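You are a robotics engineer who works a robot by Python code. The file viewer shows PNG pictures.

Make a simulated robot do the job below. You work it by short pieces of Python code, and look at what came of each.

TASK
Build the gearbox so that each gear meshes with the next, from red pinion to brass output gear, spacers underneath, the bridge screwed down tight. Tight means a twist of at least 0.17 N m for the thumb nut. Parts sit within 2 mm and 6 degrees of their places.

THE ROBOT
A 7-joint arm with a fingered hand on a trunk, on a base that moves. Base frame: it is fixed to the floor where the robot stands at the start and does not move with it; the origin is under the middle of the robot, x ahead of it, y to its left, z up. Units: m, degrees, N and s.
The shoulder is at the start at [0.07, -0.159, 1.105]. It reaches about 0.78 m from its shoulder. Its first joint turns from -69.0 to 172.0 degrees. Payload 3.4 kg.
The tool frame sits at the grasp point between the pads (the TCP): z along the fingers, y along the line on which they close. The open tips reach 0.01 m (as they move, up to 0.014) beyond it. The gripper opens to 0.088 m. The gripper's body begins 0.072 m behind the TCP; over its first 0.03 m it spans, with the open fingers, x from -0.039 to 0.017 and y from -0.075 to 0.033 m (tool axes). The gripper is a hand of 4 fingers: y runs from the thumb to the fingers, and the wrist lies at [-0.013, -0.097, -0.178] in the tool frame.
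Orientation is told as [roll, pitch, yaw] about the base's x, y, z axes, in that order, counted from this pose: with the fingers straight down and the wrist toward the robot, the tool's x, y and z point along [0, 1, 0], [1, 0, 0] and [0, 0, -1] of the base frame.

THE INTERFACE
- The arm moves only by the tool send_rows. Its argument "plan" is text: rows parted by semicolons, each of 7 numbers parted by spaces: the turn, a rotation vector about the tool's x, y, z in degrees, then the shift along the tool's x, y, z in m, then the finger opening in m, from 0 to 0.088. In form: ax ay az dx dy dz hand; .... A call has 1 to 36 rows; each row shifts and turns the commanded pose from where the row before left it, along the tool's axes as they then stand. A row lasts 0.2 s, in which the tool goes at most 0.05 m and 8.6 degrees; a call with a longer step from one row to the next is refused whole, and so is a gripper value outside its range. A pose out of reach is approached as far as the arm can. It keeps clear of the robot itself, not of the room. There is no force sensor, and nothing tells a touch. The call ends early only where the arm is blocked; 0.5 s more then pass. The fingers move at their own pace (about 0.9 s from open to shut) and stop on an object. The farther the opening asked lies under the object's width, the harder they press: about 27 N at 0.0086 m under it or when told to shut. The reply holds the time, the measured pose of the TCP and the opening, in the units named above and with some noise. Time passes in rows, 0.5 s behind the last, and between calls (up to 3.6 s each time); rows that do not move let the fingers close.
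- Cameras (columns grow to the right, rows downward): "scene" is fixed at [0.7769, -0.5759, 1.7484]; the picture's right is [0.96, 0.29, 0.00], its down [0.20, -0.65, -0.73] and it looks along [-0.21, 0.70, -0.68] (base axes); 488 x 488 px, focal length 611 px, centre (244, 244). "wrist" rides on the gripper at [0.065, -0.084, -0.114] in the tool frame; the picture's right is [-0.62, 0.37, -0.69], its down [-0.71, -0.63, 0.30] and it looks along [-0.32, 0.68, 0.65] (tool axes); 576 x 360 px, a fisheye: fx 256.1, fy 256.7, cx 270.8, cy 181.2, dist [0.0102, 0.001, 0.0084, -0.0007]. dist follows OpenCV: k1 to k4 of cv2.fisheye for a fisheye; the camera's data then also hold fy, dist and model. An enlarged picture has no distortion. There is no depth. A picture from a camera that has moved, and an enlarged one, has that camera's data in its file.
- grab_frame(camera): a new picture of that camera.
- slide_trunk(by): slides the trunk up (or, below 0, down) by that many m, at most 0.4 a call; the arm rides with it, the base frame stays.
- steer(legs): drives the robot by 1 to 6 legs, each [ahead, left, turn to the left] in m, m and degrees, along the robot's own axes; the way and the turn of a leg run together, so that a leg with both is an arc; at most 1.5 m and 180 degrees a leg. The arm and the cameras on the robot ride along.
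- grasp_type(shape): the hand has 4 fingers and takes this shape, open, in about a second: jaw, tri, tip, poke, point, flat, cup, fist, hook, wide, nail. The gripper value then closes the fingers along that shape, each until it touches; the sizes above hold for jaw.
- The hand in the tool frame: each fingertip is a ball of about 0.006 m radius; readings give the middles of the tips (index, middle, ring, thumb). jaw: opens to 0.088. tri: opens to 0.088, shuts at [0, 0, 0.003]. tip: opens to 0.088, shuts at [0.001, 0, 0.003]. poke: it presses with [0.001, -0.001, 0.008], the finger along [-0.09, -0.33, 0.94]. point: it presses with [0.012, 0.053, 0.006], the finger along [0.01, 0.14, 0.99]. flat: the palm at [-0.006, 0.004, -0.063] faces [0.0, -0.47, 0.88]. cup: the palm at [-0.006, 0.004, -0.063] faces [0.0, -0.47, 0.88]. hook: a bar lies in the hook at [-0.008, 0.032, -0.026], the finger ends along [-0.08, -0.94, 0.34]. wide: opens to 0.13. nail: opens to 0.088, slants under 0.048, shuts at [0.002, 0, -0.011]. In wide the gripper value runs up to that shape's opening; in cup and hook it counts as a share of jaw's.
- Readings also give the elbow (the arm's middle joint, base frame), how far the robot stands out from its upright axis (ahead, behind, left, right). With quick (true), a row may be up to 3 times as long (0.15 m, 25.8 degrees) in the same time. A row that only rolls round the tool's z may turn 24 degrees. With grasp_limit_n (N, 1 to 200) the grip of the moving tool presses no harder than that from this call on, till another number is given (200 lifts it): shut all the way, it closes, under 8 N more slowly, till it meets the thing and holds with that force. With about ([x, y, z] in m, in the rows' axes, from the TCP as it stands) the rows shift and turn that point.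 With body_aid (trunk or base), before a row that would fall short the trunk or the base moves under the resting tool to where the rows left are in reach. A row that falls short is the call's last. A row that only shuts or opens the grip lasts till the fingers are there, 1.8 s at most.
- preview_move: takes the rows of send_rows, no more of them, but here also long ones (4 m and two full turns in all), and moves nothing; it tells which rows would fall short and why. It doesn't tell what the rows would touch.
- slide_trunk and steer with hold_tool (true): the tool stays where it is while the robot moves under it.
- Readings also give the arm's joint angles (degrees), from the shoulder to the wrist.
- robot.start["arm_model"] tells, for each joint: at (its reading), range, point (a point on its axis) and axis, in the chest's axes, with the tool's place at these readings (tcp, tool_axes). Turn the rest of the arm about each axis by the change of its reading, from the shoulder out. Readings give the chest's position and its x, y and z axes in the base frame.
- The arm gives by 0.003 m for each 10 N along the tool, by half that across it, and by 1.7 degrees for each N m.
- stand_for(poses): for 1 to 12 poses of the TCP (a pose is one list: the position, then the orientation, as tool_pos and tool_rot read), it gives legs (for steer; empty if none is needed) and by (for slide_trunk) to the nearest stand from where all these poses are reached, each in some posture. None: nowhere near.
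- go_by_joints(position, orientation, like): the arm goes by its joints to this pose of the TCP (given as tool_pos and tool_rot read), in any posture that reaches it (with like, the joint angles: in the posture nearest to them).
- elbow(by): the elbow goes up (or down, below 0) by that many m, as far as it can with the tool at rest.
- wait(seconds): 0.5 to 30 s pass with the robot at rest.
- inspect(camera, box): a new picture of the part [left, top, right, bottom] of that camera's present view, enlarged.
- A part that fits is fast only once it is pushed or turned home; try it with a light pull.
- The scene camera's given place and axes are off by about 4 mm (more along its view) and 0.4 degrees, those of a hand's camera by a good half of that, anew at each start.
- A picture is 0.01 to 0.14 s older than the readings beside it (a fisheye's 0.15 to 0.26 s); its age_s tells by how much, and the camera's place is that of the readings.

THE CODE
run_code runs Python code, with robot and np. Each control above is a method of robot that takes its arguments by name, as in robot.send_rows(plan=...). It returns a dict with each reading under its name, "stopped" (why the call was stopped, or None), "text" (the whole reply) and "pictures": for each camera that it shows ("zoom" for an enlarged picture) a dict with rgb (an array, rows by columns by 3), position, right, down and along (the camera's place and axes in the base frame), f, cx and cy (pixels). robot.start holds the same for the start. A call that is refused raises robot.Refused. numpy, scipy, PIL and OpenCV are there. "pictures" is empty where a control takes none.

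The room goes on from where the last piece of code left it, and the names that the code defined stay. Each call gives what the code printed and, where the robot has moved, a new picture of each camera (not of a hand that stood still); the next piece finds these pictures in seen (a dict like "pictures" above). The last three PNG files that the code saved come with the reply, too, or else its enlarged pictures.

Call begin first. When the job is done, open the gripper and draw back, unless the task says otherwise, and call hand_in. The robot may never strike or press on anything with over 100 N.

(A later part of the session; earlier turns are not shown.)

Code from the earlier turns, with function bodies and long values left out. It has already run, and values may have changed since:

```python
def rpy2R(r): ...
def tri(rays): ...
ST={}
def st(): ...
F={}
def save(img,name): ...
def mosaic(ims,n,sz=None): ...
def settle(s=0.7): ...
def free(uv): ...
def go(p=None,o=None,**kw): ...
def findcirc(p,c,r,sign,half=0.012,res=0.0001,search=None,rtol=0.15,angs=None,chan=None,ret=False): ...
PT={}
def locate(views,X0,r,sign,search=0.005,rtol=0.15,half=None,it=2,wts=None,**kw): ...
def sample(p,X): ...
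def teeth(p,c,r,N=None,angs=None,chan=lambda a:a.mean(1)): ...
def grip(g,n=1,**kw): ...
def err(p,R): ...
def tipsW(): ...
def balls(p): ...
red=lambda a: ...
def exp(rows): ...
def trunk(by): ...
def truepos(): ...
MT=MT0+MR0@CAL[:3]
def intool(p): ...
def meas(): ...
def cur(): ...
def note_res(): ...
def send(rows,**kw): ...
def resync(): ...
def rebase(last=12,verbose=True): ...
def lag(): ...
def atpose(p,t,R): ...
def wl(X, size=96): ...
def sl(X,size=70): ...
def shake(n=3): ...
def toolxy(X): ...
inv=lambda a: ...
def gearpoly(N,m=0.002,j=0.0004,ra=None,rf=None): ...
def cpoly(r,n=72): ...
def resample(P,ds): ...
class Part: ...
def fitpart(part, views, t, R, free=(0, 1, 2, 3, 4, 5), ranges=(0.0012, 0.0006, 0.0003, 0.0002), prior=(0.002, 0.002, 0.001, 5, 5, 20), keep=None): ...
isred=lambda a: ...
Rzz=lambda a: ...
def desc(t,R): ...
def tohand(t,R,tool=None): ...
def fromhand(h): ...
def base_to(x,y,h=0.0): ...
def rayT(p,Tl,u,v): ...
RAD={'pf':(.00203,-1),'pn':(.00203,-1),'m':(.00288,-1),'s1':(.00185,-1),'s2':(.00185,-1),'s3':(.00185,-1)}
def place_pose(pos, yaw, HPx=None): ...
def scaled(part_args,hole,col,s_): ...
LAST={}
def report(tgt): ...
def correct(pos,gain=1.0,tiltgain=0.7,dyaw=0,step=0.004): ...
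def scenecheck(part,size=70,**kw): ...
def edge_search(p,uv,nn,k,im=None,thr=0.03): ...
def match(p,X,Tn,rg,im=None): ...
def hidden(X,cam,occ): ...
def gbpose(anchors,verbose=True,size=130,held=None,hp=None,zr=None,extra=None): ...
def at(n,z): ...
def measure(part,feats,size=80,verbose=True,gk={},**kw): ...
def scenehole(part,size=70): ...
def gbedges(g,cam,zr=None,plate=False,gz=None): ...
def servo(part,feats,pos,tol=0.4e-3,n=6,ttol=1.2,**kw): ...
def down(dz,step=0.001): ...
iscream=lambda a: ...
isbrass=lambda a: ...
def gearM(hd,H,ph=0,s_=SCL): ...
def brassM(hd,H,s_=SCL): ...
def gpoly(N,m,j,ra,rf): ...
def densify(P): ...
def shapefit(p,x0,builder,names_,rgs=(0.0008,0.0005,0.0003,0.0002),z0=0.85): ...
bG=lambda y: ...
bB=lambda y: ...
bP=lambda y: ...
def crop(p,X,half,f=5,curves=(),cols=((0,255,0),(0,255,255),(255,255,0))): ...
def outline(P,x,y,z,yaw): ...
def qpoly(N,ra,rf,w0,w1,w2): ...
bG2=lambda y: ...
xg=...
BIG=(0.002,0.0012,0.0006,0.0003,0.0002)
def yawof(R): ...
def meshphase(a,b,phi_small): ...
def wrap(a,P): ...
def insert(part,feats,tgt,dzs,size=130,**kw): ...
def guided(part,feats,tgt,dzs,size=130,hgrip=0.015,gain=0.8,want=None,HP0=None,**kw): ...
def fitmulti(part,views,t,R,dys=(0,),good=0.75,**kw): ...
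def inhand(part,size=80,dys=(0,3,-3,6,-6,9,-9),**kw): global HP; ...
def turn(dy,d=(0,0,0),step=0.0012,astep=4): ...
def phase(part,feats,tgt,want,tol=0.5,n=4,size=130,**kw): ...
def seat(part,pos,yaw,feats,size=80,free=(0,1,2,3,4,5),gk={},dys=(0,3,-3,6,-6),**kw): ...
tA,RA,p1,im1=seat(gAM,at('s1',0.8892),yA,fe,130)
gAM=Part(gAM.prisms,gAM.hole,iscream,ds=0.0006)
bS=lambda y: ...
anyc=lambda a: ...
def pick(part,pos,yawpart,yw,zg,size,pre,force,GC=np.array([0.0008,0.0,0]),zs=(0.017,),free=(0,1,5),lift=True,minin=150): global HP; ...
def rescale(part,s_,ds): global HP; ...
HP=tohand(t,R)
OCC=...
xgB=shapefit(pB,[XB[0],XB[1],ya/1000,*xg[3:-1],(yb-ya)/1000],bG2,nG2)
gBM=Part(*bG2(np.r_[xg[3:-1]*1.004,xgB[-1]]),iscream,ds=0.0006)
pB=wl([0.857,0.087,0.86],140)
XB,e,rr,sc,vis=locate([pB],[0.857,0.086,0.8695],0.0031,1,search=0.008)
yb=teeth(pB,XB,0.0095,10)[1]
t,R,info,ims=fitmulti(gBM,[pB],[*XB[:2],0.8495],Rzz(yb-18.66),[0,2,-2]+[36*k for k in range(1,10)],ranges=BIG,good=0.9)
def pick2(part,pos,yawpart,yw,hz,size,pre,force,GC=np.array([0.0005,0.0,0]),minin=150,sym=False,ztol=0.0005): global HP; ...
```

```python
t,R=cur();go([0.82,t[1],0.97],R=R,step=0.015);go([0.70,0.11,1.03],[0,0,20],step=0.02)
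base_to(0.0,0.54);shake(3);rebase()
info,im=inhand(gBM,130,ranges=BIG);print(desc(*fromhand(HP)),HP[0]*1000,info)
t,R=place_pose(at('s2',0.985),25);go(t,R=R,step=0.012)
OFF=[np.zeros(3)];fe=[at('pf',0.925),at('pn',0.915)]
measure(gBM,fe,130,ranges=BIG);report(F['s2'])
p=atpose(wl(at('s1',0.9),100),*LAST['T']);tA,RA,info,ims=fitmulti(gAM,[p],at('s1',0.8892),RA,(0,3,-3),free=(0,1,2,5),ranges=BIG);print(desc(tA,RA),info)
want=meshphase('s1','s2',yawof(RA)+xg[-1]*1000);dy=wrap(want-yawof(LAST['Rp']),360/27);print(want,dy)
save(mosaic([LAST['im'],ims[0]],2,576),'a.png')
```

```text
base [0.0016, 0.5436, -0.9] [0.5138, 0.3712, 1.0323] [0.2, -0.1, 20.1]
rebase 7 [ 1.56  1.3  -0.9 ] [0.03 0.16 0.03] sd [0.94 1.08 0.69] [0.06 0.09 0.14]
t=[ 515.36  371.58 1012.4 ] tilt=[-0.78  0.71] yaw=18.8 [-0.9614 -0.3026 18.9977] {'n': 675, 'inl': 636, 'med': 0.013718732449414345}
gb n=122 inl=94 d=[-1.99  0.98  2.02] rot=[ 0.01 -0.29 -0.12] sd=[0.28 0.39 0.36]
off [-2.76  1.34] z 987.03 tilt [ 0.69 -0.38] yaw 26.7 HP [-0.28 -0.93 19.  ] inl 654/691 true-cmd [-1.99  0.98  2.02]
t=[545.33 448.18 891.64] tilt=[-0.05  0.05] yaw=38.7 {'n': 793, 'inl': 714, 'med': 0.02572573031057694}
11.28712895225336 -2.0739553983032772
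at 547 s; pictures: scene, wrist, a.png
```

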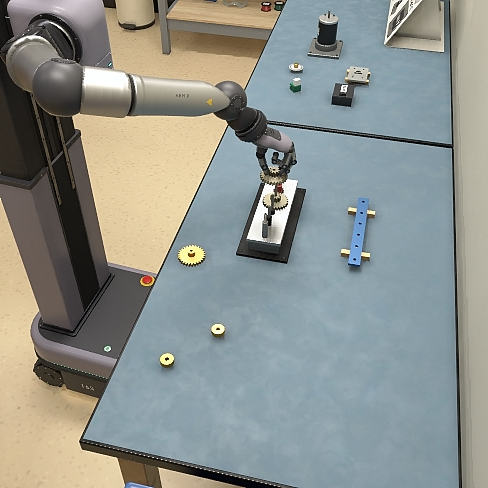

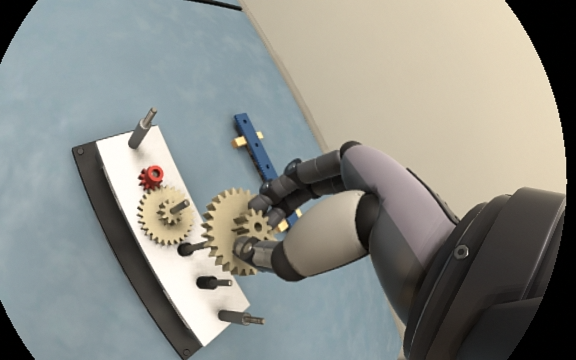

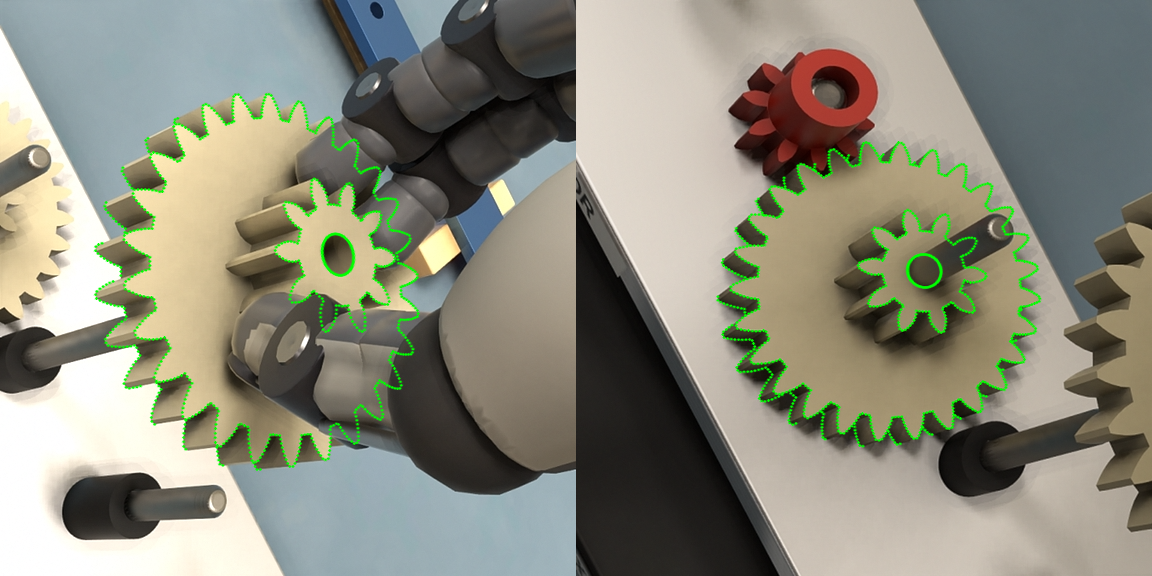

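```python
OFF=[np.array([-0.0002,0.0022,-0.0004])]
measure(gBM,fe,130,ranges=BIG);report(F['s2'])
save(mosaic(LAST['ims'],2,576),'a.png')
```

```text
gb n=312 inl=281 d=[-0.04  2.31 -0.48] rot=[-0.02 -0.3   0.08] sd=[0.13 0.1  0.1 ]
off [-0.75  2.68] z 984.44 tilt [ 0.68 -0.39] yaw 26.9 HP [-0.27 -0.88 19.09] inl 639/672 true-cmd [-0.04  2.31 -0.48]
at 547 s; pictures: scene, wrist, a.png
```

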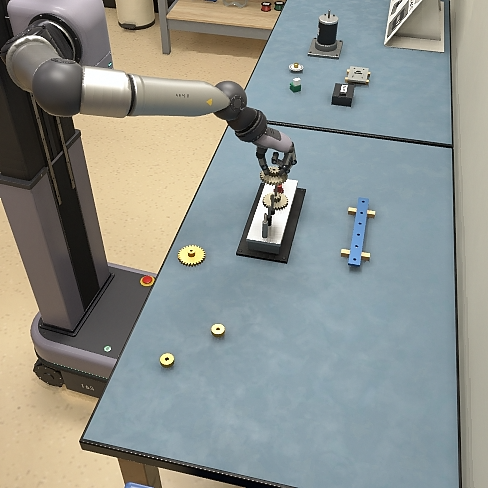

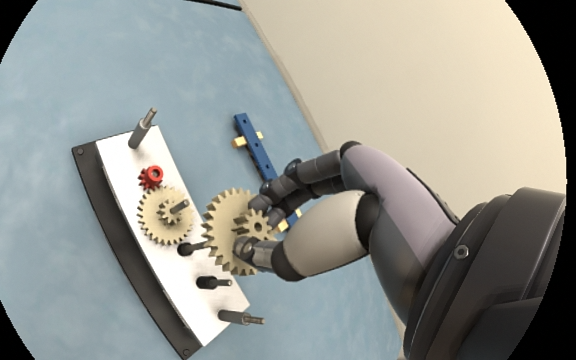

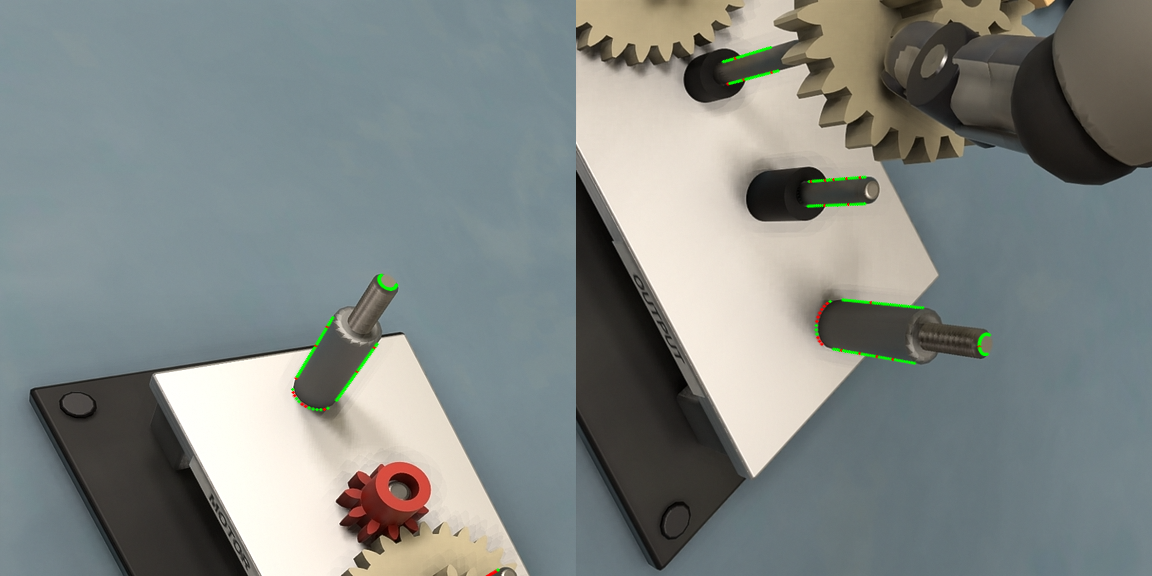

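```python
GK=dict(size=130,ranges=BIG)
correct(at('s2',0.955),step=0.008,tiltgain=1,dyaw=wrap(want-yawof(LAST['Rp']),360/27))
fe=[at('pf',0.925),at('pn',0.915),at('s1',0.92)]
measure(gBM,fe,**GK);report(F['s2'])
correct(at('s2',0.9432),step=0.005,tiltgain=0)
ok=servo(gBM,fe,at('s2',0.9428),tol=0.45e-3,n=7,ttol=0.9,**GK);print(ok,LAST['gb'])
ps=scenehole(gBM)
if ok: insert(gBM,fe,F['s2'],(0.003,0.002,0.003),**GK)
save(mosaic([LAST['im'],sl(LAST['tp'],70)],2,576),'a.png')
```

```text
gb n=145 inl=128 d=[-0.87  0.56  1.48] rot=[ 0.08 -0.12  0.33] sd=[0.22 0.18 0.15]
off [-0.93 -1.72] z 956.98 tilt [ 0.21 -0.09] yaw 24.8 HP [-0.25 -0.91 19.07] inl 631/671 true-cmd [-0.87  0.56  1.48]
off [ 1.02 -0.37] z 942.09 tilt [0.01 0.2 ] yaw 24.4 HP [-0.25 -0.94 19.05] inl 653/684 true-cmd [0.11 0.27 0.35]
off [0.21 0.25] z 942.29 tilt [-0.01  0.2 ] yaw 24.3 HP [-0.25 -0.93 19.05] inl 652/687 true-cmd [ 0.06  0.62 -0.15]
True gb n=279 inl=269 d=[ 0.06  0.62 -0.15] rot=[-0.18 -0.35 -0.11] sd=[0.08 0.05 0.08]
scene: hole off [-0.48  0.77  0.  ] score 0.70 depth corr -0.61 [0.05, 0.05]
off [1.36 1.27] z 940.31 tilt [ 1.33 -1.53] yaw 21.7 HP [-0.31  0.51 18.88] inl 640/677 true-cmd [-0.16  1.14  0.69]
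off [1.42 1.25] z 940.27 tilt [ 0.12 -0.89] yaw 21.6 HP [-0.6   0.62 18.46] inl 644/679 true-cmd [-0.34  1.32  2.24]
HELD UP
at 554 s; pictures: scene, wrist, a.png
```

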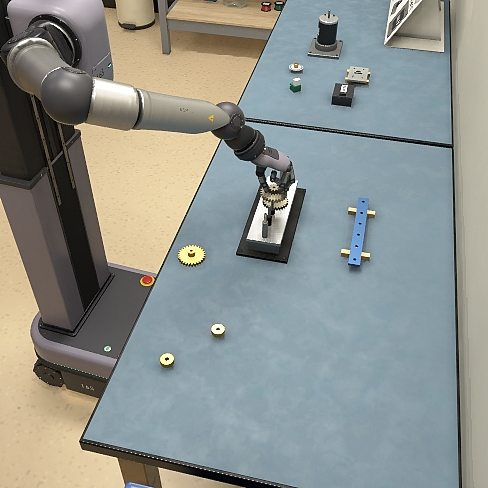

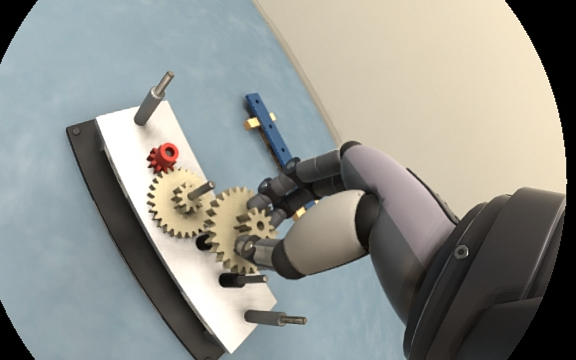

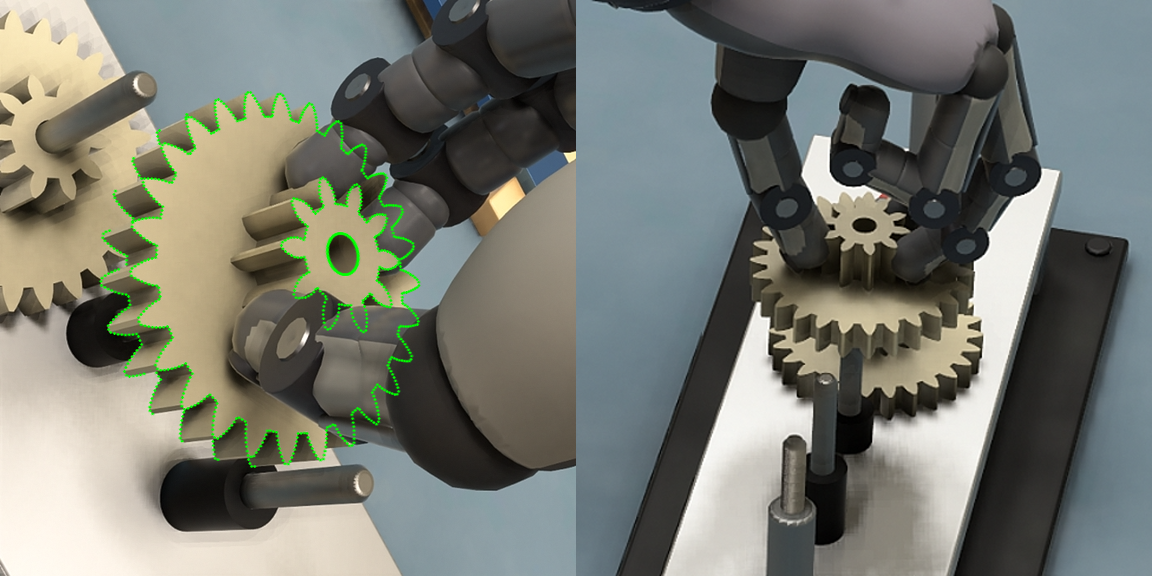

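```python
down(-0.0045);gBM=rescale(gBM,0.998,0.0006)
def thread(part,feats,name,ztop,size,tries=4,hover=0.002,tol=0.45e-3,ttol=1.0,**kw):
    for k in range(tries):
        ok=servo(part,feats,at(name,ztop+hover),tol=tol,n=7,ttol=ttol,size=size,**kw)
        if not ok: continue
        down(LAST['tp'][2]-ztop+0.0015);measure(part,feats,size,verbose=False,**kw);report(F[name])
        if np.linalg.norm(LAST['tp'][:2]-F[name][:2])<0.0011:
            down(0.002);measure(part,feats,size,verbose=False,**kw);report(F[name])
            if LAST['tp'][2]<ztop-0.0018: return True
            down(-0.002)
        print('missed');down(-0.0035)
    return False
print(thread(gBM,fe,'s2',0.9403,**GK))
save(mosaic([LAST['im'],sl(LAST['tp'],70)],2,576),'a.png')
```

```text
off [0.75 1.33] z 942.27 tilt [ 0.68 -2.71] yaw 22.6 HP [ 0.2   0.04 18.75] inl 618/665 true-cmd [-0.13  0.93  0.02]
off [ 0.49 -0.53] z 942.18 tilt [ 0.16 -0.77] yaw 22.5 HP [ 0.21  0.05 18.77] inl 618/648 true-cmd [ 0.33  0.41 -0.09]
off [-0.24  0.75] z 942.50 tilt [ 0.49 -0.77] yaw 19.6 HP [ 0.74  0.25 18.69] inl 623/660 true-cmd [-0.01  0.71  0.05]
off [-1.14 -0.22] z 941.76 tilt [0.77 0.03] yaw 20.0 HP [ 0.63 -0.2  18.46] inl 615/655 true-cmd [-0.63  0.55 -0.73]
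off [-0.93 -1.26] z 941.92 tilt [1.16 2.04] yaw 24.3 HP [-0.19 -0.99 18.58] inl 664/701 true-cmd [-0.88  0.41 -1.02]
off [0.3  0.12] z 943.06 tilt [0.53 0.74] yaw 24.4 HP [-0.21 -1.02 18.54] inl 645/686 true-cmd [-0.49  0.58 -0.3 ]
off [-0.14 -0.07] z 938.62 tilt [-0.13  0.24] yaw 22.0 HP [ 0.31 -1.37 18.56] inl 648/676 true-cmd [-0.4   0.05 -0.44]
off [-0.06  0.01] z 936.70 tilt [-0.04  0.12] yaw 22.9 HP [ 0.2  -1.33 18.41] inl 652/694 true-cmd [-0.4   0.21 -0.51]
True
at 564 s; pictures: scene, wrist, a.png
```

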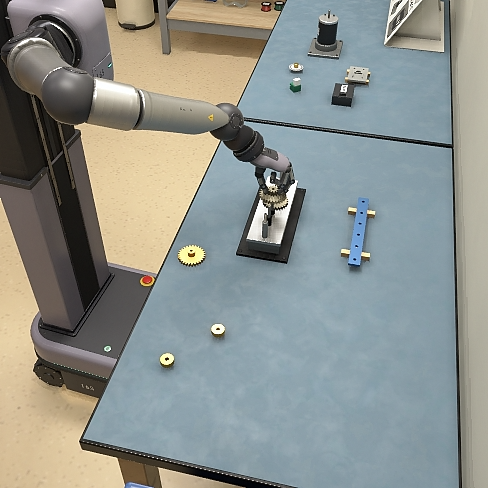

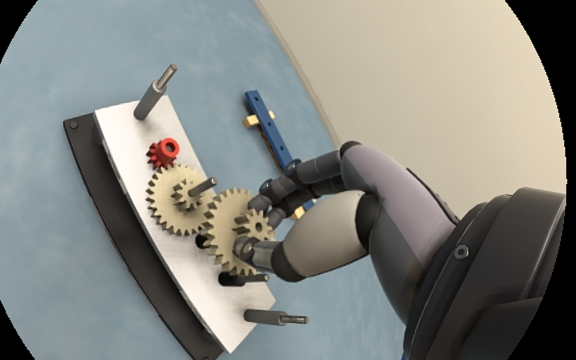

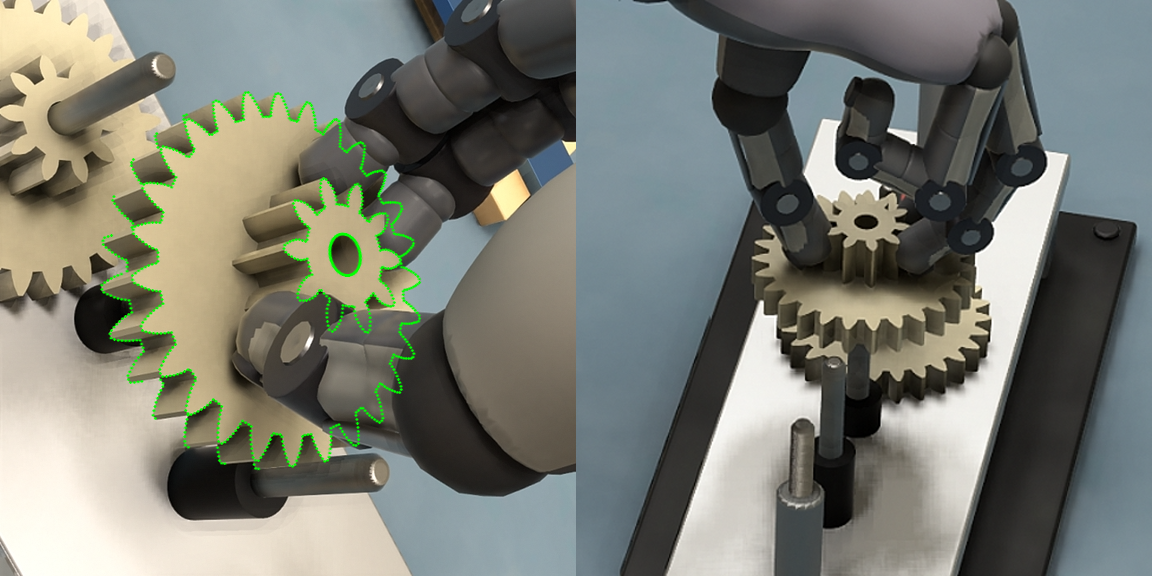

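```python
ok=insert(gBM,fe,F['s2'],(0.003,0.004,0.005,0.006,0.005),**GK)
if ok:
    down(LAST['tp'][2]-0.9108);measure(gBM,fe,verbose=False,**GK);report(F['s2'])
    p=atpose(wl(at('s1',0.9),110),*LAST['T']);tA,RA,info,ims=fitmulti(gAM,[p],at('s1',0.8892),RA,(0,),free=(0,1,2,5),ranges=BIG[1:]);print(desc(tA,RA),info)
    want=meshphase('s1','s2',yawof(RA)+xg[-1]*1000)
    if phase(gBM,fe,F['s2'],want,tol=0.55,n=6):
        insert(gBM,fe,F['s2'],(0.0025,0.002),**GK)
print(wrap(yawof(LAST['Rp'])-want,360/27))
save(mosaic([LAST['im'],sl(LAST['tp'],70)],2,576),'a.png')
```

```text
off [-0.06 -0.04] z 933.02 tilt [-0.1   0.34] yaw 23.1 HP [ 0.11 -1.33 18.41] inl 640/689 true-cmd [-0.44  0.24 -1.19]
off [-0.06  0.04] z 929.04 tilt [-0.14 -0.57] yaw 24.6 HP [ 0.11 -1.55 18.68] inl 618/669 true-cmd [-0.22  0.41 -0.9 ]
off [-0.23  0.21] z 924.30 tilt [ 0.37 -0.69] yaw 24.2 HP [ 0.24 -1.61 18.69] inl 634/680 true-cmd [-0.31  0.49 -0.62]
off [-0.14  0.04] z 918.68 tilt [ 0.02 -0.15] yaw 24.1 HP [ 0.23 -1.71 18.65] inl 621/663 true-cmd [-0.12  0.34 -0.28]
off [-0.15 -0.01] z 913.84 tilt [-0.05 -0.09] yaw 23.9 HP [ 0.31 -1.49 18.76] inl 598/638 true-cmd [-0.32  0.16 -0.  ]
off [-0.05  0.04] z 910.81 tilt [ 0.06 -0.08] yaw 24.6 HP [ 0.39 -1.67 18.8 ] inl 575/627 true-cmd [-0.01  0.2   0.05]
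t=[547.09 449.52 889.06] tilt=[-0.05  0.05] yaw=38.9 {'n': 630, 'inl': 596, 'med': 0.01907253227506868}
phase err 0.05
off [-0.05  0.06] z 908.47 tilt [ 0.04 -0.02] yaw 24.6 HP [ 0.37 -1.78 18.8 ] inl 562/629 true-cmd [0.09 0.3  0.2 ]
off [-0.12  0.02] z 905.92 tilt [ 0.03 -0.01] yaw 24.7 HP [ 0.26 -1.69 18.73] inl 564/614 true-cmd [-0.12  0.32 -0.42]
0.1763052011089412
at 577 s; pictures: scene, wrist, a.png
```

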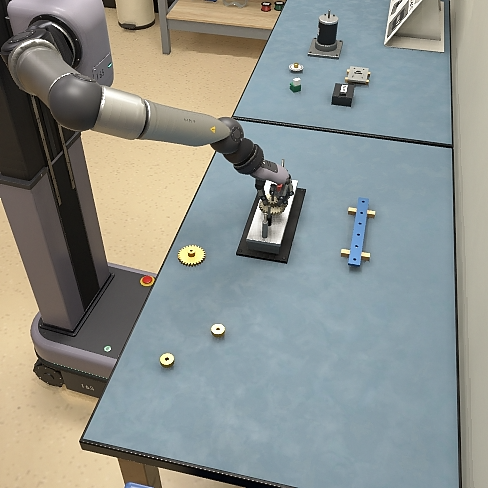

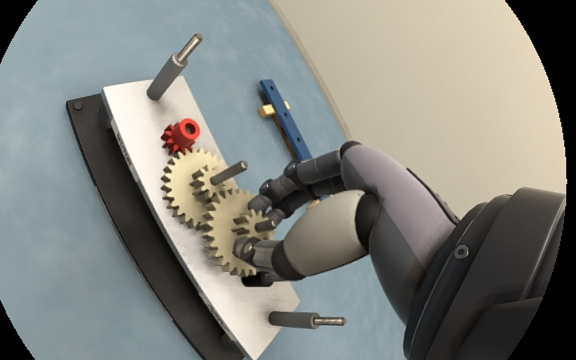

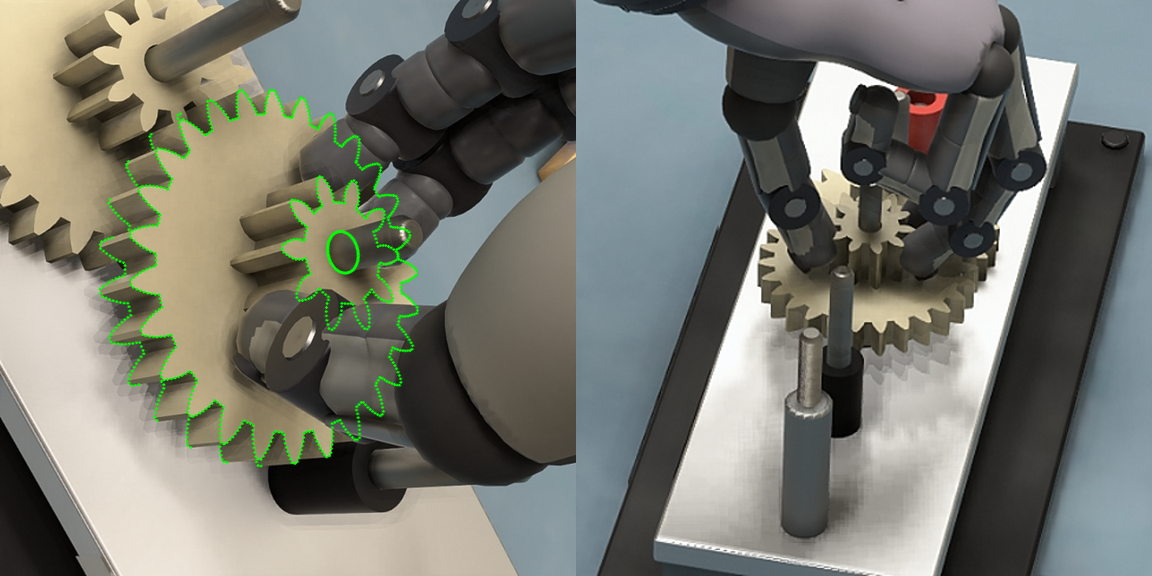

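```python
ok=insert(gBM,fe,F['s2'],(0.003,0.003),**GK)
yB=yawof(LAST['Rp'])
assert LAST['tp'][2]<0.9012
grip(0.038,3);down(-0.012,0.003);down(-0.05,0.008)
OCC+= [(*F['s2'][:2],0.0295,0.899,0.908),(*F['s2'][:2],0.0125,0.908,0.920)]
tB,RB,p1,im1=seat(gBM,at('s2',0.8995),yB,fe,130)
ps=sl(at('s2',0.9),70)
t,R=cur();go([t[0],t[1],1.0],R=R,step=0.02);go([*PT['brass'][:2],1.0],[0,0,0],step=0.025);go([*PT['brass'][:2],0.925],[0,0,0],step=0.012);settle();rebase(6);st()
pC=wl([*PT['brass'][:2],0.86],130);XC,e,rr,sc,vis=locate([pC],[*PT['brass'][:2],0.870],0.0031,1);print(XC,sc)
ya=teeth(pC,[*XC[:2],0.858],0.027,27,angs=np.arange(-30,170,.5))[1]
bB2=lambda y:([(qpoly(27,*y[2:7]),0,y[0],0),(cpoly(y[7]),y[0],y[1],0)],y[8])
xc=shapefit(pC,[XC[0],XC[1],ya/1000,*xg[3:10],0.008,0.0031],bB2,['hd','H','ra','rf','w0','w1','w2','hub','hole'])
brM=Part(*bB2(xc[3:]*xg[5]*1.002/xc[5]),isbrass,ds=0.0006)
t,R,info,ims=fitpart(brM,[pC],[xc[0],xc[1],0.85],Rzz(xc[2]*1000),ranges=BIG);print(desc(t,R),info)
save(mosaic([p1,ps,ims[0]],3,500),'a.png')
```

```text
off [-0.1 -0. ] z 902.99 tilt [ 0.03 -0.11] yaw 24.8 HP [ 0.49 -1.8  18.68] inl 561/613 true-cmd [ 0.1   0.11 -0.39]
off [-0.04  0.01] z 899.83 tilt [ 0.01 -0.03] yaw 24.8 HP [ 0.33 -1.56 18.83] inl 560/614 true-cmd [-0.13  0.18 -0.41]
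seat [-0.07 -0.02  0.5 ] t=[549.31 412.26 900.  ] tilt=[-0.07  0.08] yaw=25.9 {'n': 802, 'inl': 719, 'med': 0.02112806581286066} gb n=357 inl=340 d=[ 0.67 -0.04 -1.78] rot=[-0.32 -0.01 -0.14] sd=[0.09 0.06 0.09]
rebase 36 [ 0.26 -0.4  -1.08] [-0.27 -0.03 -0.04] sd [0.64 0.54 0.9 ] [0.02 0.09 0.1 ]
{'time': 590.8, 'tool_pos': [0.4145, 0.269, 0.9253], 'tool_rot': [-0.3, -0.2, 0.1], 'finger_gap': 0.0374, 'joint angles': [128.3, 91.2, 32.0, 129.9, -134.3, -49.9, 54.4], 'elbow': [0.0836, 0.1011, 1.1822], 'robot x, y, heading': [0.0016, 0.5436, -0.9], 'chest position': [-0.0025, 0.5385, 1.1964]}
[0.412 0.272 0.87 ] [0.87]
{'x': 412.31, 'y': 271.77, 'yaw': 11.46, 'hd': 7.9, 'H': 19.4, 'ra': 28.62, 'rf': 24.45, 'w0': 1.96, 'w1': 1.47, 'w2': 0.4, 'hub': 7.94, 'hole': 3.07} 738 0.018691297444232507
t=[413.05 271.23 848.29] tilt=[ 0.11 -0.1 ] yaw=11.5 {'n': 736, 'inl': 692, 'med': 0.0180128702553022}
at 591 s; pictures: scene, wrist, a.png
```

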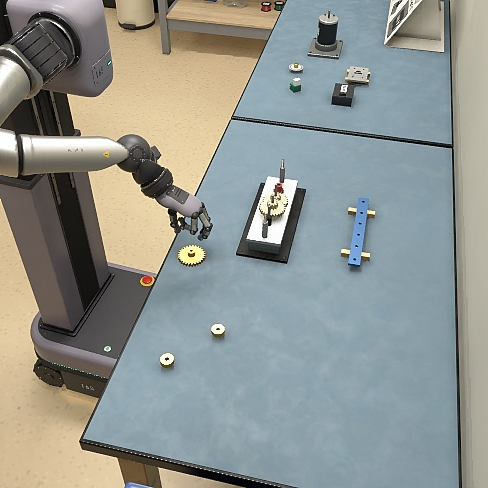

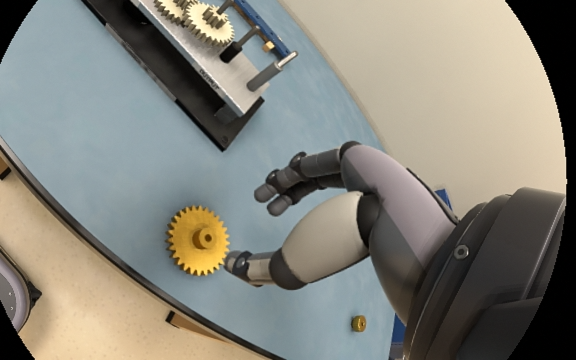

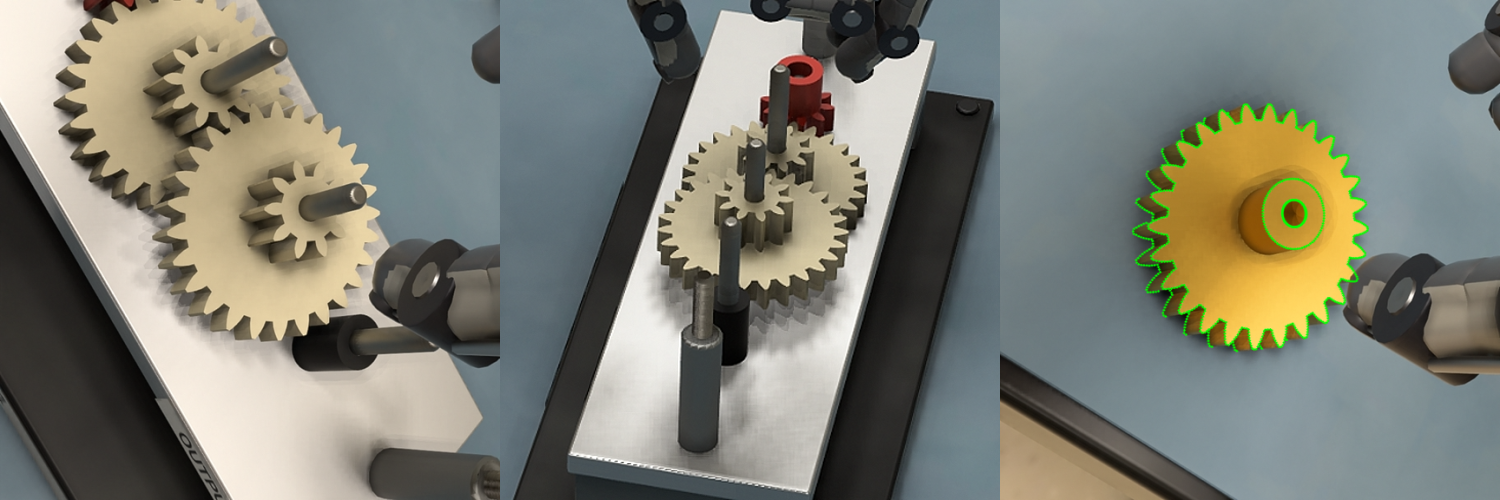

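```python
brM.ninl=600
print(pick2(brM,t,yawof(R),0,0.0188,130,0.028,12,minin=300,ztol=0.0006))
```

```text
t=[412.81 269.77 848.57] tilt=[0. 0.] yaw=11.5 {'n': 633, 'inl': 604, 'med': 0.019456528227029674} [-1.45 -0.24 -0.28]
t=[412.51 270.43 848.39] tilt=[0. 0.] yaw=11.5 {'n': 543, 'inl': 517, 'med': 0.018619475444313804} [ 0.66 -0.3   0.18]
t=[412.75 270.13 848.77] tilt=[0. 0.] yaw=11.5 {'n': 536, 'inl': 504, 'med': 0.018458722660935466} [-0.31  0.24 -0.38]
0.0086 [[0.0072, 0.012, 0.0034], [-0.0077, 0.0075, 0.0022], [-0.0212, -0.005, -0.054], [0.0002, -0.009, 0.0028]]
closed t=[414.49 271.83 848.74] tilt=[0.06 0.14] yaw=9.4 [ 1.8946  1.9803 18.4451] {'n': 543, 'inl': 523, 'med': 0.01909016079426904}
lifted t=[413.46 272.31 880.27] tilt=[ 3.35 -0.98] yaw=9.6 [ 2.3809  0.947  18.9199] {'n': 530, 'inl': 505, 'med': 0.024466002839639456} [[0.0077, 0.0121, 0.0031], [-0.007, 0.0072, 0.0023], [-0.0212, -0.0034, -0.055], [0.0002, -0.009, 0.0028]]
True
at 603 s; pictures: scene, wrist, a.png
```

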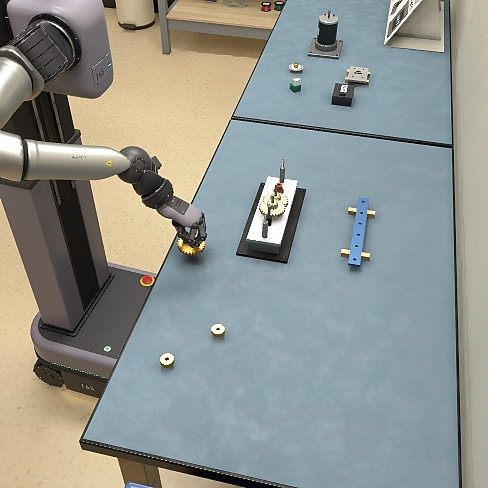

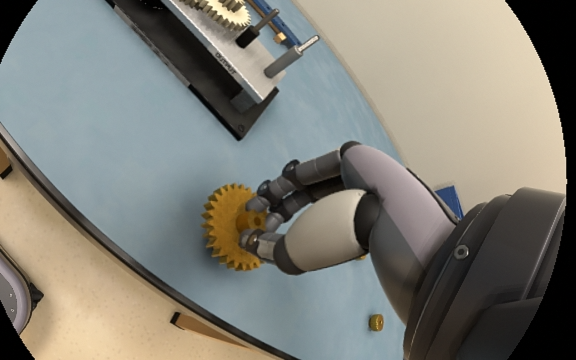

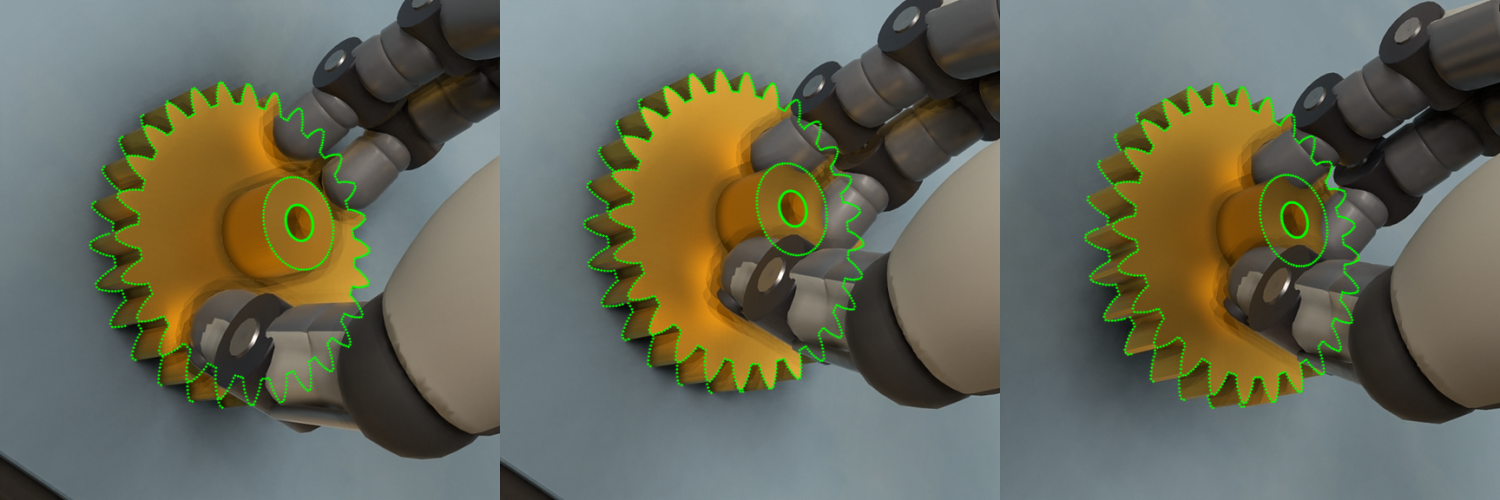

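```python
for i in range(3):
    down(0.015,0.008);down(-0.015,0.008);settle(2)
    info,im=inhand(brM,130,ranges=BIG);print(desc(*fromhand(HP)),HP[0]*1000,info['inl'],ST['fingertips'])
save(im,'a.png')
```

```text
t=[413.42 272.25 879.99] tilt=[ 1.75 -0.56] yaw=5.8 [ 2.3204  0.9105 19.1996] 510 [[0.007, 0.0121, 0.0038], [-0.007, 0.0072, 0.0023], [-0.0212, -0.0034, -0.055], [-0.0002, -0.0088, 0.0025]]
t=[413.35 272.17 879.82] tilt=[ 2.39 -1.  ] yaw=12.0 [ 2.239   0.8455 19.3729] 512 [[0.0095, 0.0113, 0.0036], [-0.0071, 0.0082, 0.0031], [-0.0212, -0.0034, -0.055], [-0.0008, -0.0089, 0.0023]]
t=[413.42 272.69 879.82] tilt=[ 1.81 -0.88] yaw=9.7 [ 2.7515  0.9126 19.3658] 538 [[0.0095, 0.0113, 0.0036], [-0.0067, 0.0071, 0.0035], [-0.0212, -0.0034, -0.055], [0.0017, -0.0085, 0.0018]]
at 614 s; pictures: scene, wrist, a.png
```

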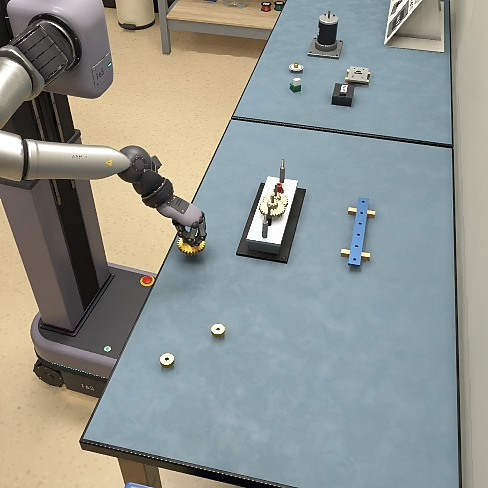

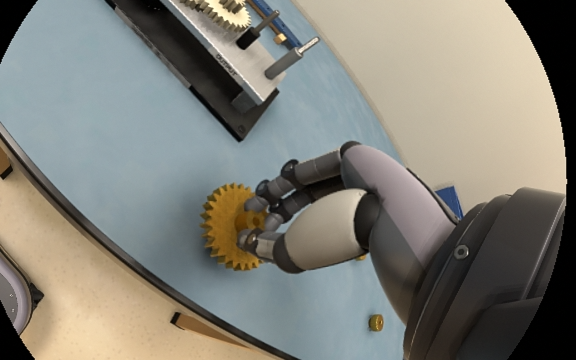

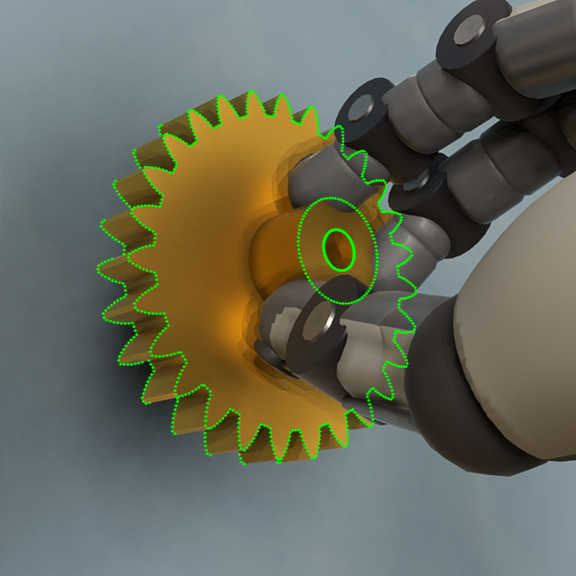

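```python
t,R=fromhand(HP);down(t[2]-0.8487-0.006,0.006);down(0.006,0.002);settle(0.5)
info,im=inhand(brM,130,ranges=BIG);print(desc(*fromhand(HP)),HP[0]*1000,info['inl'])
grip(0.0,3,grasp_limit_n=2.5)
for i in range(3):
    down(0.0012,0.0006);settle(0.5);info,im=inhand(brM,130,ranges=BIG);print(desc(*fromhand(HP)),HP[0]*1000,info['inl'],ST['fingertips'])
    if HP[0][2]<0.0172: break
grip(0.0,3,grasp_limit_n=12);settle(0.5);info,im=inhand(brM,130,ranges=BIG);print('squeezed',desc(*fromhand(HP)),HP[0]*1000,info['inl'],ST['fingertips'])
down(-0.012,0.003);down(-0.015,0.008);settle(1.5);info,im=inhand(brM,130,ranges=BIG);print('lifted',desc(*fromhand(HP)),HP[0]*1000,info['inl'],ST['fingertips'])
save(im,'a.png')
```

```text
t=[413.74 272.52 848.84] tilt=[0.34 0.14] yaw=9.2 [ 2.5892  1.2275 19.2238] 504
t=[413.59 271.98 848.03] tilt=[0.07 0.07] yaw=6.7 [ 2.0443  1.0801 18.8305] 532 [[0.007, 0.0125, 0.0041], [-0.0068, 0.0089, 0.003], [-0.0213, -0.0043, -0.0511], [-0.0004, -0.0107, 0.0013]]
t=[413.56 271.78 847.19] tilt=[0.13 0.09] yaw=6.7 [ 1.848   1.0519 18.4719] 542 [[0.007, 0.0125, 0.0041], [-0.0068, 0.0089, 0.003], [-0.0213, -0.0043, -0.0511], [-0.0004, -0.0107, 0.0013]]
t=[413.33 271.68 846.19] tilt=[0.18 0.09] yaw=6.7 [ 1.7412  0.8191 18.2693] 530 [[0.0075, 0.0114, 0.003], [-0.0068, 0.0089, 0.003], [-0.0213, -0.0043, -0.0511], [-0.0004, -0.0107, 0.0013]]
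squeezed t=[413.42 271.76 846.37] tilt=[0.21 0.12] yaw=6.7 [ 1.8284  0.9073 18.0929] 529 [[0.007, 0.0106, 0.0031], [-0.0065, 0.007, 0.0014], [-0.0207, -0.0043, -0.0542], [-0.0005, -0.0087, 0.0019]]
lifted t=[413.35 271.96 872.88] tilt=[ 1.24 -0.06] yaw=5.5 [ 2.0251  0.8374 18.5888] 525 [[0.007, 0.012, 0.0029], [-0.0069, 0.0071, 0.0034], [-0.0204, -0.0038, -0.0545], [-0.0002, -0.009, 0.0022]]
at 626 s; pictures: scene, wrist, a.png
```

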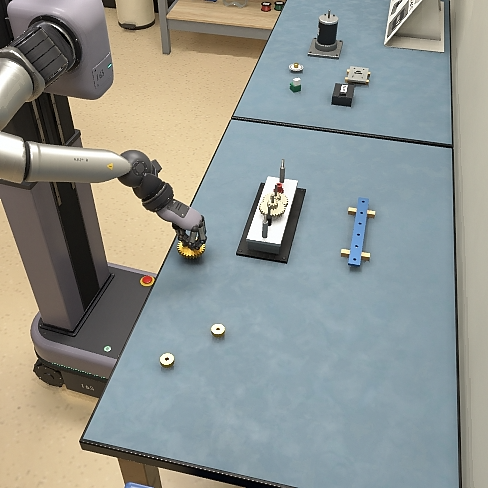

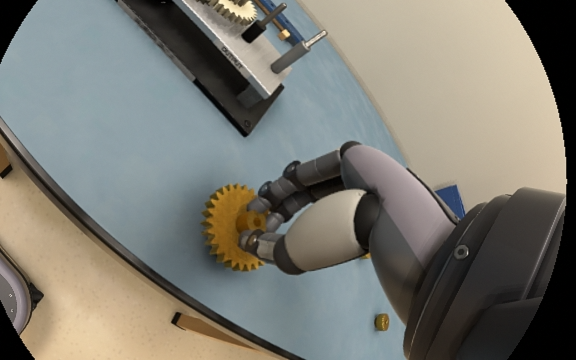

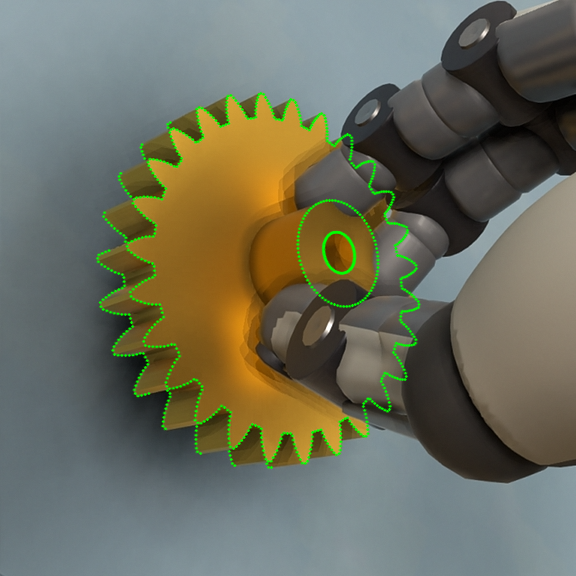

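```python
t,R=cur();go([t[0],t[1],1.0],R=R,step=0.02)
want=meshphase('s2','s3',yawof(RB)+xgB[-1]*1000)
t,R=place_pose(at('s3',0.975),25);dy=wrap(want-yawof(R@HP[1]),360/27);t,R=place_pose(at('s3',0.975),25+dy);go(t,R=R,step=0.02);print(want,dy)
def initoff(feats=('pf','pn')):
    t,R=cur();rs=[]
    for n in feats:
        p=wl(F[n],64);X,rr,sc,vis=findcirc(p,F[n],RAD[n][0],0,half=0.009,res=0.00007,rtol=0.05,search=0.006)
        d=(X-p['position'])/np.linalg.norm(X-p['position']);rs.append((F[n],d));print(n,round(sc,2),((X-F[n])*1000).round(1))
    c,e=tri(rs);OFF[0]=c-(t+R@MT);print('OFF',OFF[0]*1000,e)
settle(0.5);initoff()
fe=[at('pf',0.925),at('pn',0.915),at('s1',0.92)]
measure(brM,fe,**GK);report(F['s3'])
save(mosaic([LAST['im']]+LAST['ims'],2,576),'a.png')
```

```text
11.593192581974028 -5.603179255715703
pf 0.47 [-2.7 -1.4  0. ]
pn 0.5 [-2.1  0.6  0. ]
OFF [1.4187 0.0017 1.5275] [0.31, 0.31]
gb n=414 inl=359 d=[ 1.12 -0.7   0.57] rot=[ 0.42 -0.3   0.02] sd=[0.12 0.07 0.11]
off [ 1.1  -0.02] z 975.18 tilt [0.   0.04] yaw 22.8 HP [ 2.57  0.89 19.  ] inl 538/558 true-cmd [ 1.12 -0.7   0.57]
at 631 s; pictures: scene, wrist, a.png
```

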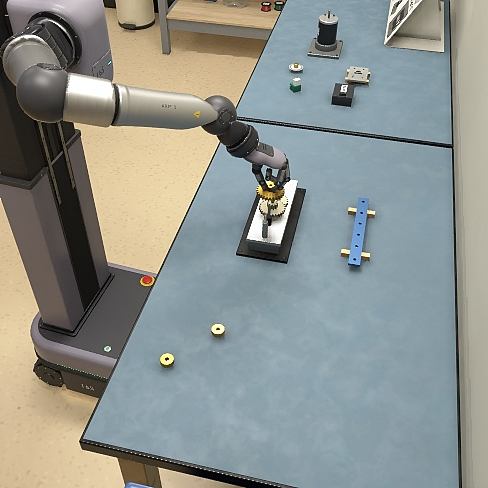

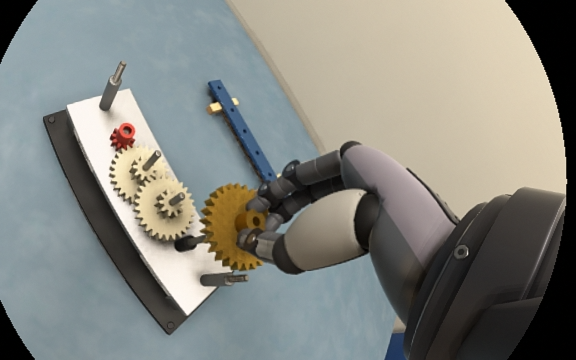

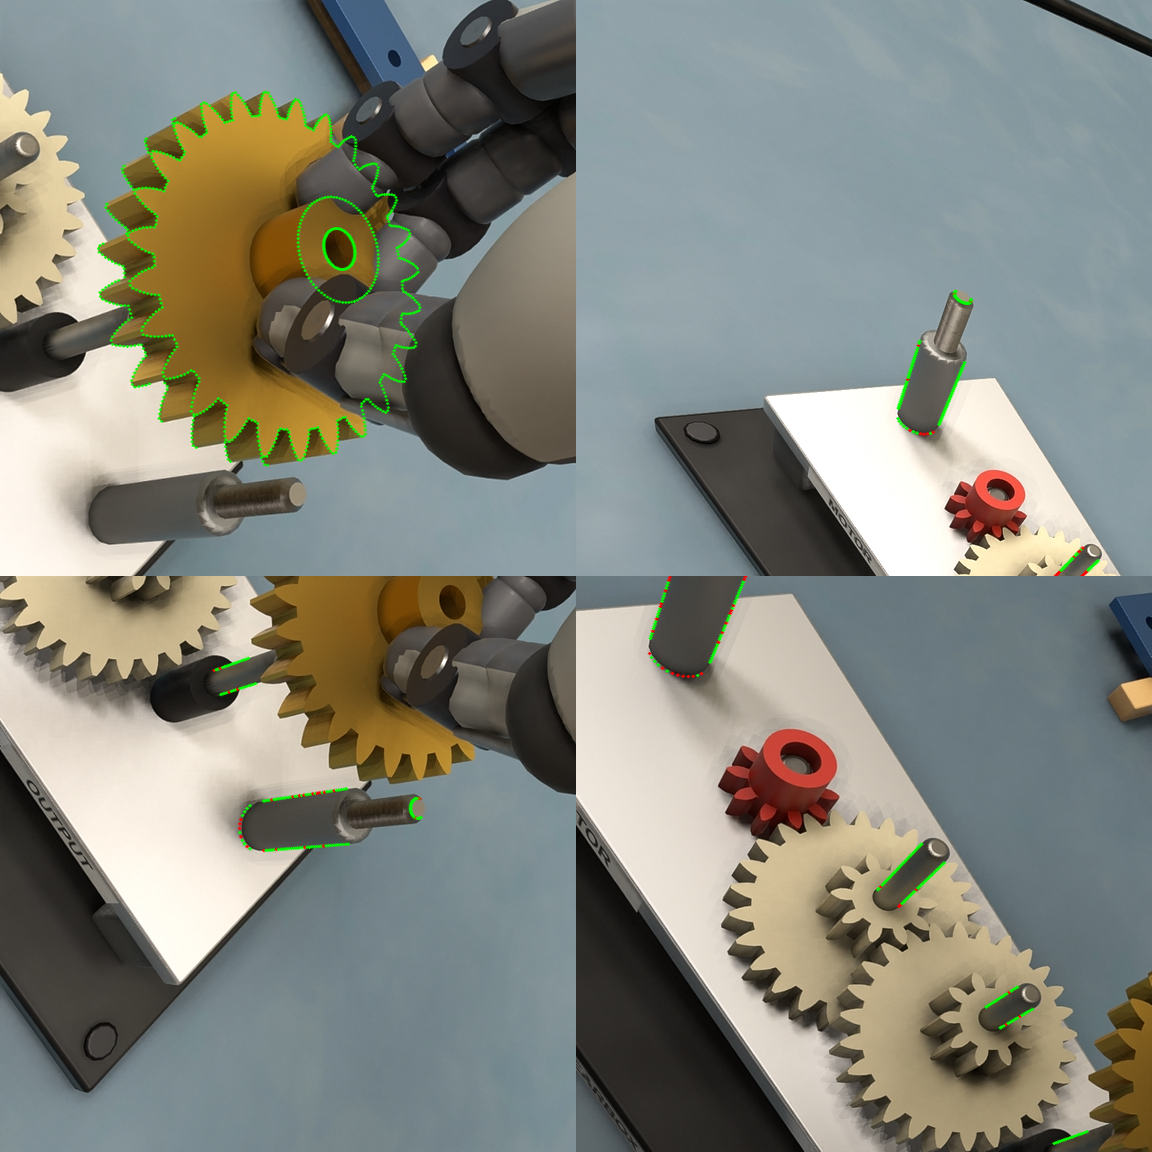

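```python
correct(at('s3',0.9475),step=0.007,tiltgain=0,dyaw=wrap(want-yawof(LAST['Rp']),360/27))
measure(brM,fe,**GK);report(F['s3']);ps=scenehole(brM)
correct(at('s3',0.9425),step=0.005,tiltgain=0.5)
print(thread(brM,fe,'s3',0.9403,ttol=1.2,**GK))
save(mosaic([LAST['im'],sl(LAST['tp'],70)],2,576),'a.png')
```

```text
gb n=319 inl=295 d=[2.36 0.27 0.87] rot=[ 0.1  -0.25 -0.1 ] sd=[0.09 0.05 0.1 ]
off [1.21 0.66] z 947.83 tilt [0.25 0.38] yaw 26.1 HP [ 2.4   0.81 18.96] inl 526/540 true-cmd [2.36 0.27 0.87]
scene: hole off [-0.31  0.76  0.  ] score 0.68 depth corr -0.49 [0.11, 0.11]
off [-1.4  0.4] z 942.08 tilt [0.28 0.47] yaw 26.0 HP [ 2.4   0.8  18.97] inl 516/534 true-cmd [0.98 0.69 0.47]
off [ 0.48 -0.44] z 942.66 tilt [0.24 0.45] yaw 26.1 HP [ 2.39  0.8  18.98] inl 518/541 true-cmd [1.44 0.24 0.83]
off [ 0.54 -0.43] z 942.63 tilt [0.27 0.49] yaw 26.0 HP [ 2.38  0.81 19.  ] inl 523/543 true-cmd [ 1.85 -0.06  1.17]
off [-0.18  0.13] z 942.22 tilt [0.25 0.46] yaw 26.0 HP [ 2.39  0.81 18.99] inl 522/542 true-cmd [1.54 0.16 1.08]
off [-0.27  0.23] z 937.73 tilt [-0.23  1.33] yaw 26.1 HP [ 2.1   0.82 19.  ] inl 542/556 true-cmd [1.34 0.5  0.02]
off [-0.24 -0.05] z 936.42 tilt [-0.59  0.79] yaw 26.1 HP [ 2.2   1.01 19.01] inl 526/544 true-cmd [1.23 0.07 0.71]
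True
at 640 s; pictures: scene, wrist, a.png
```

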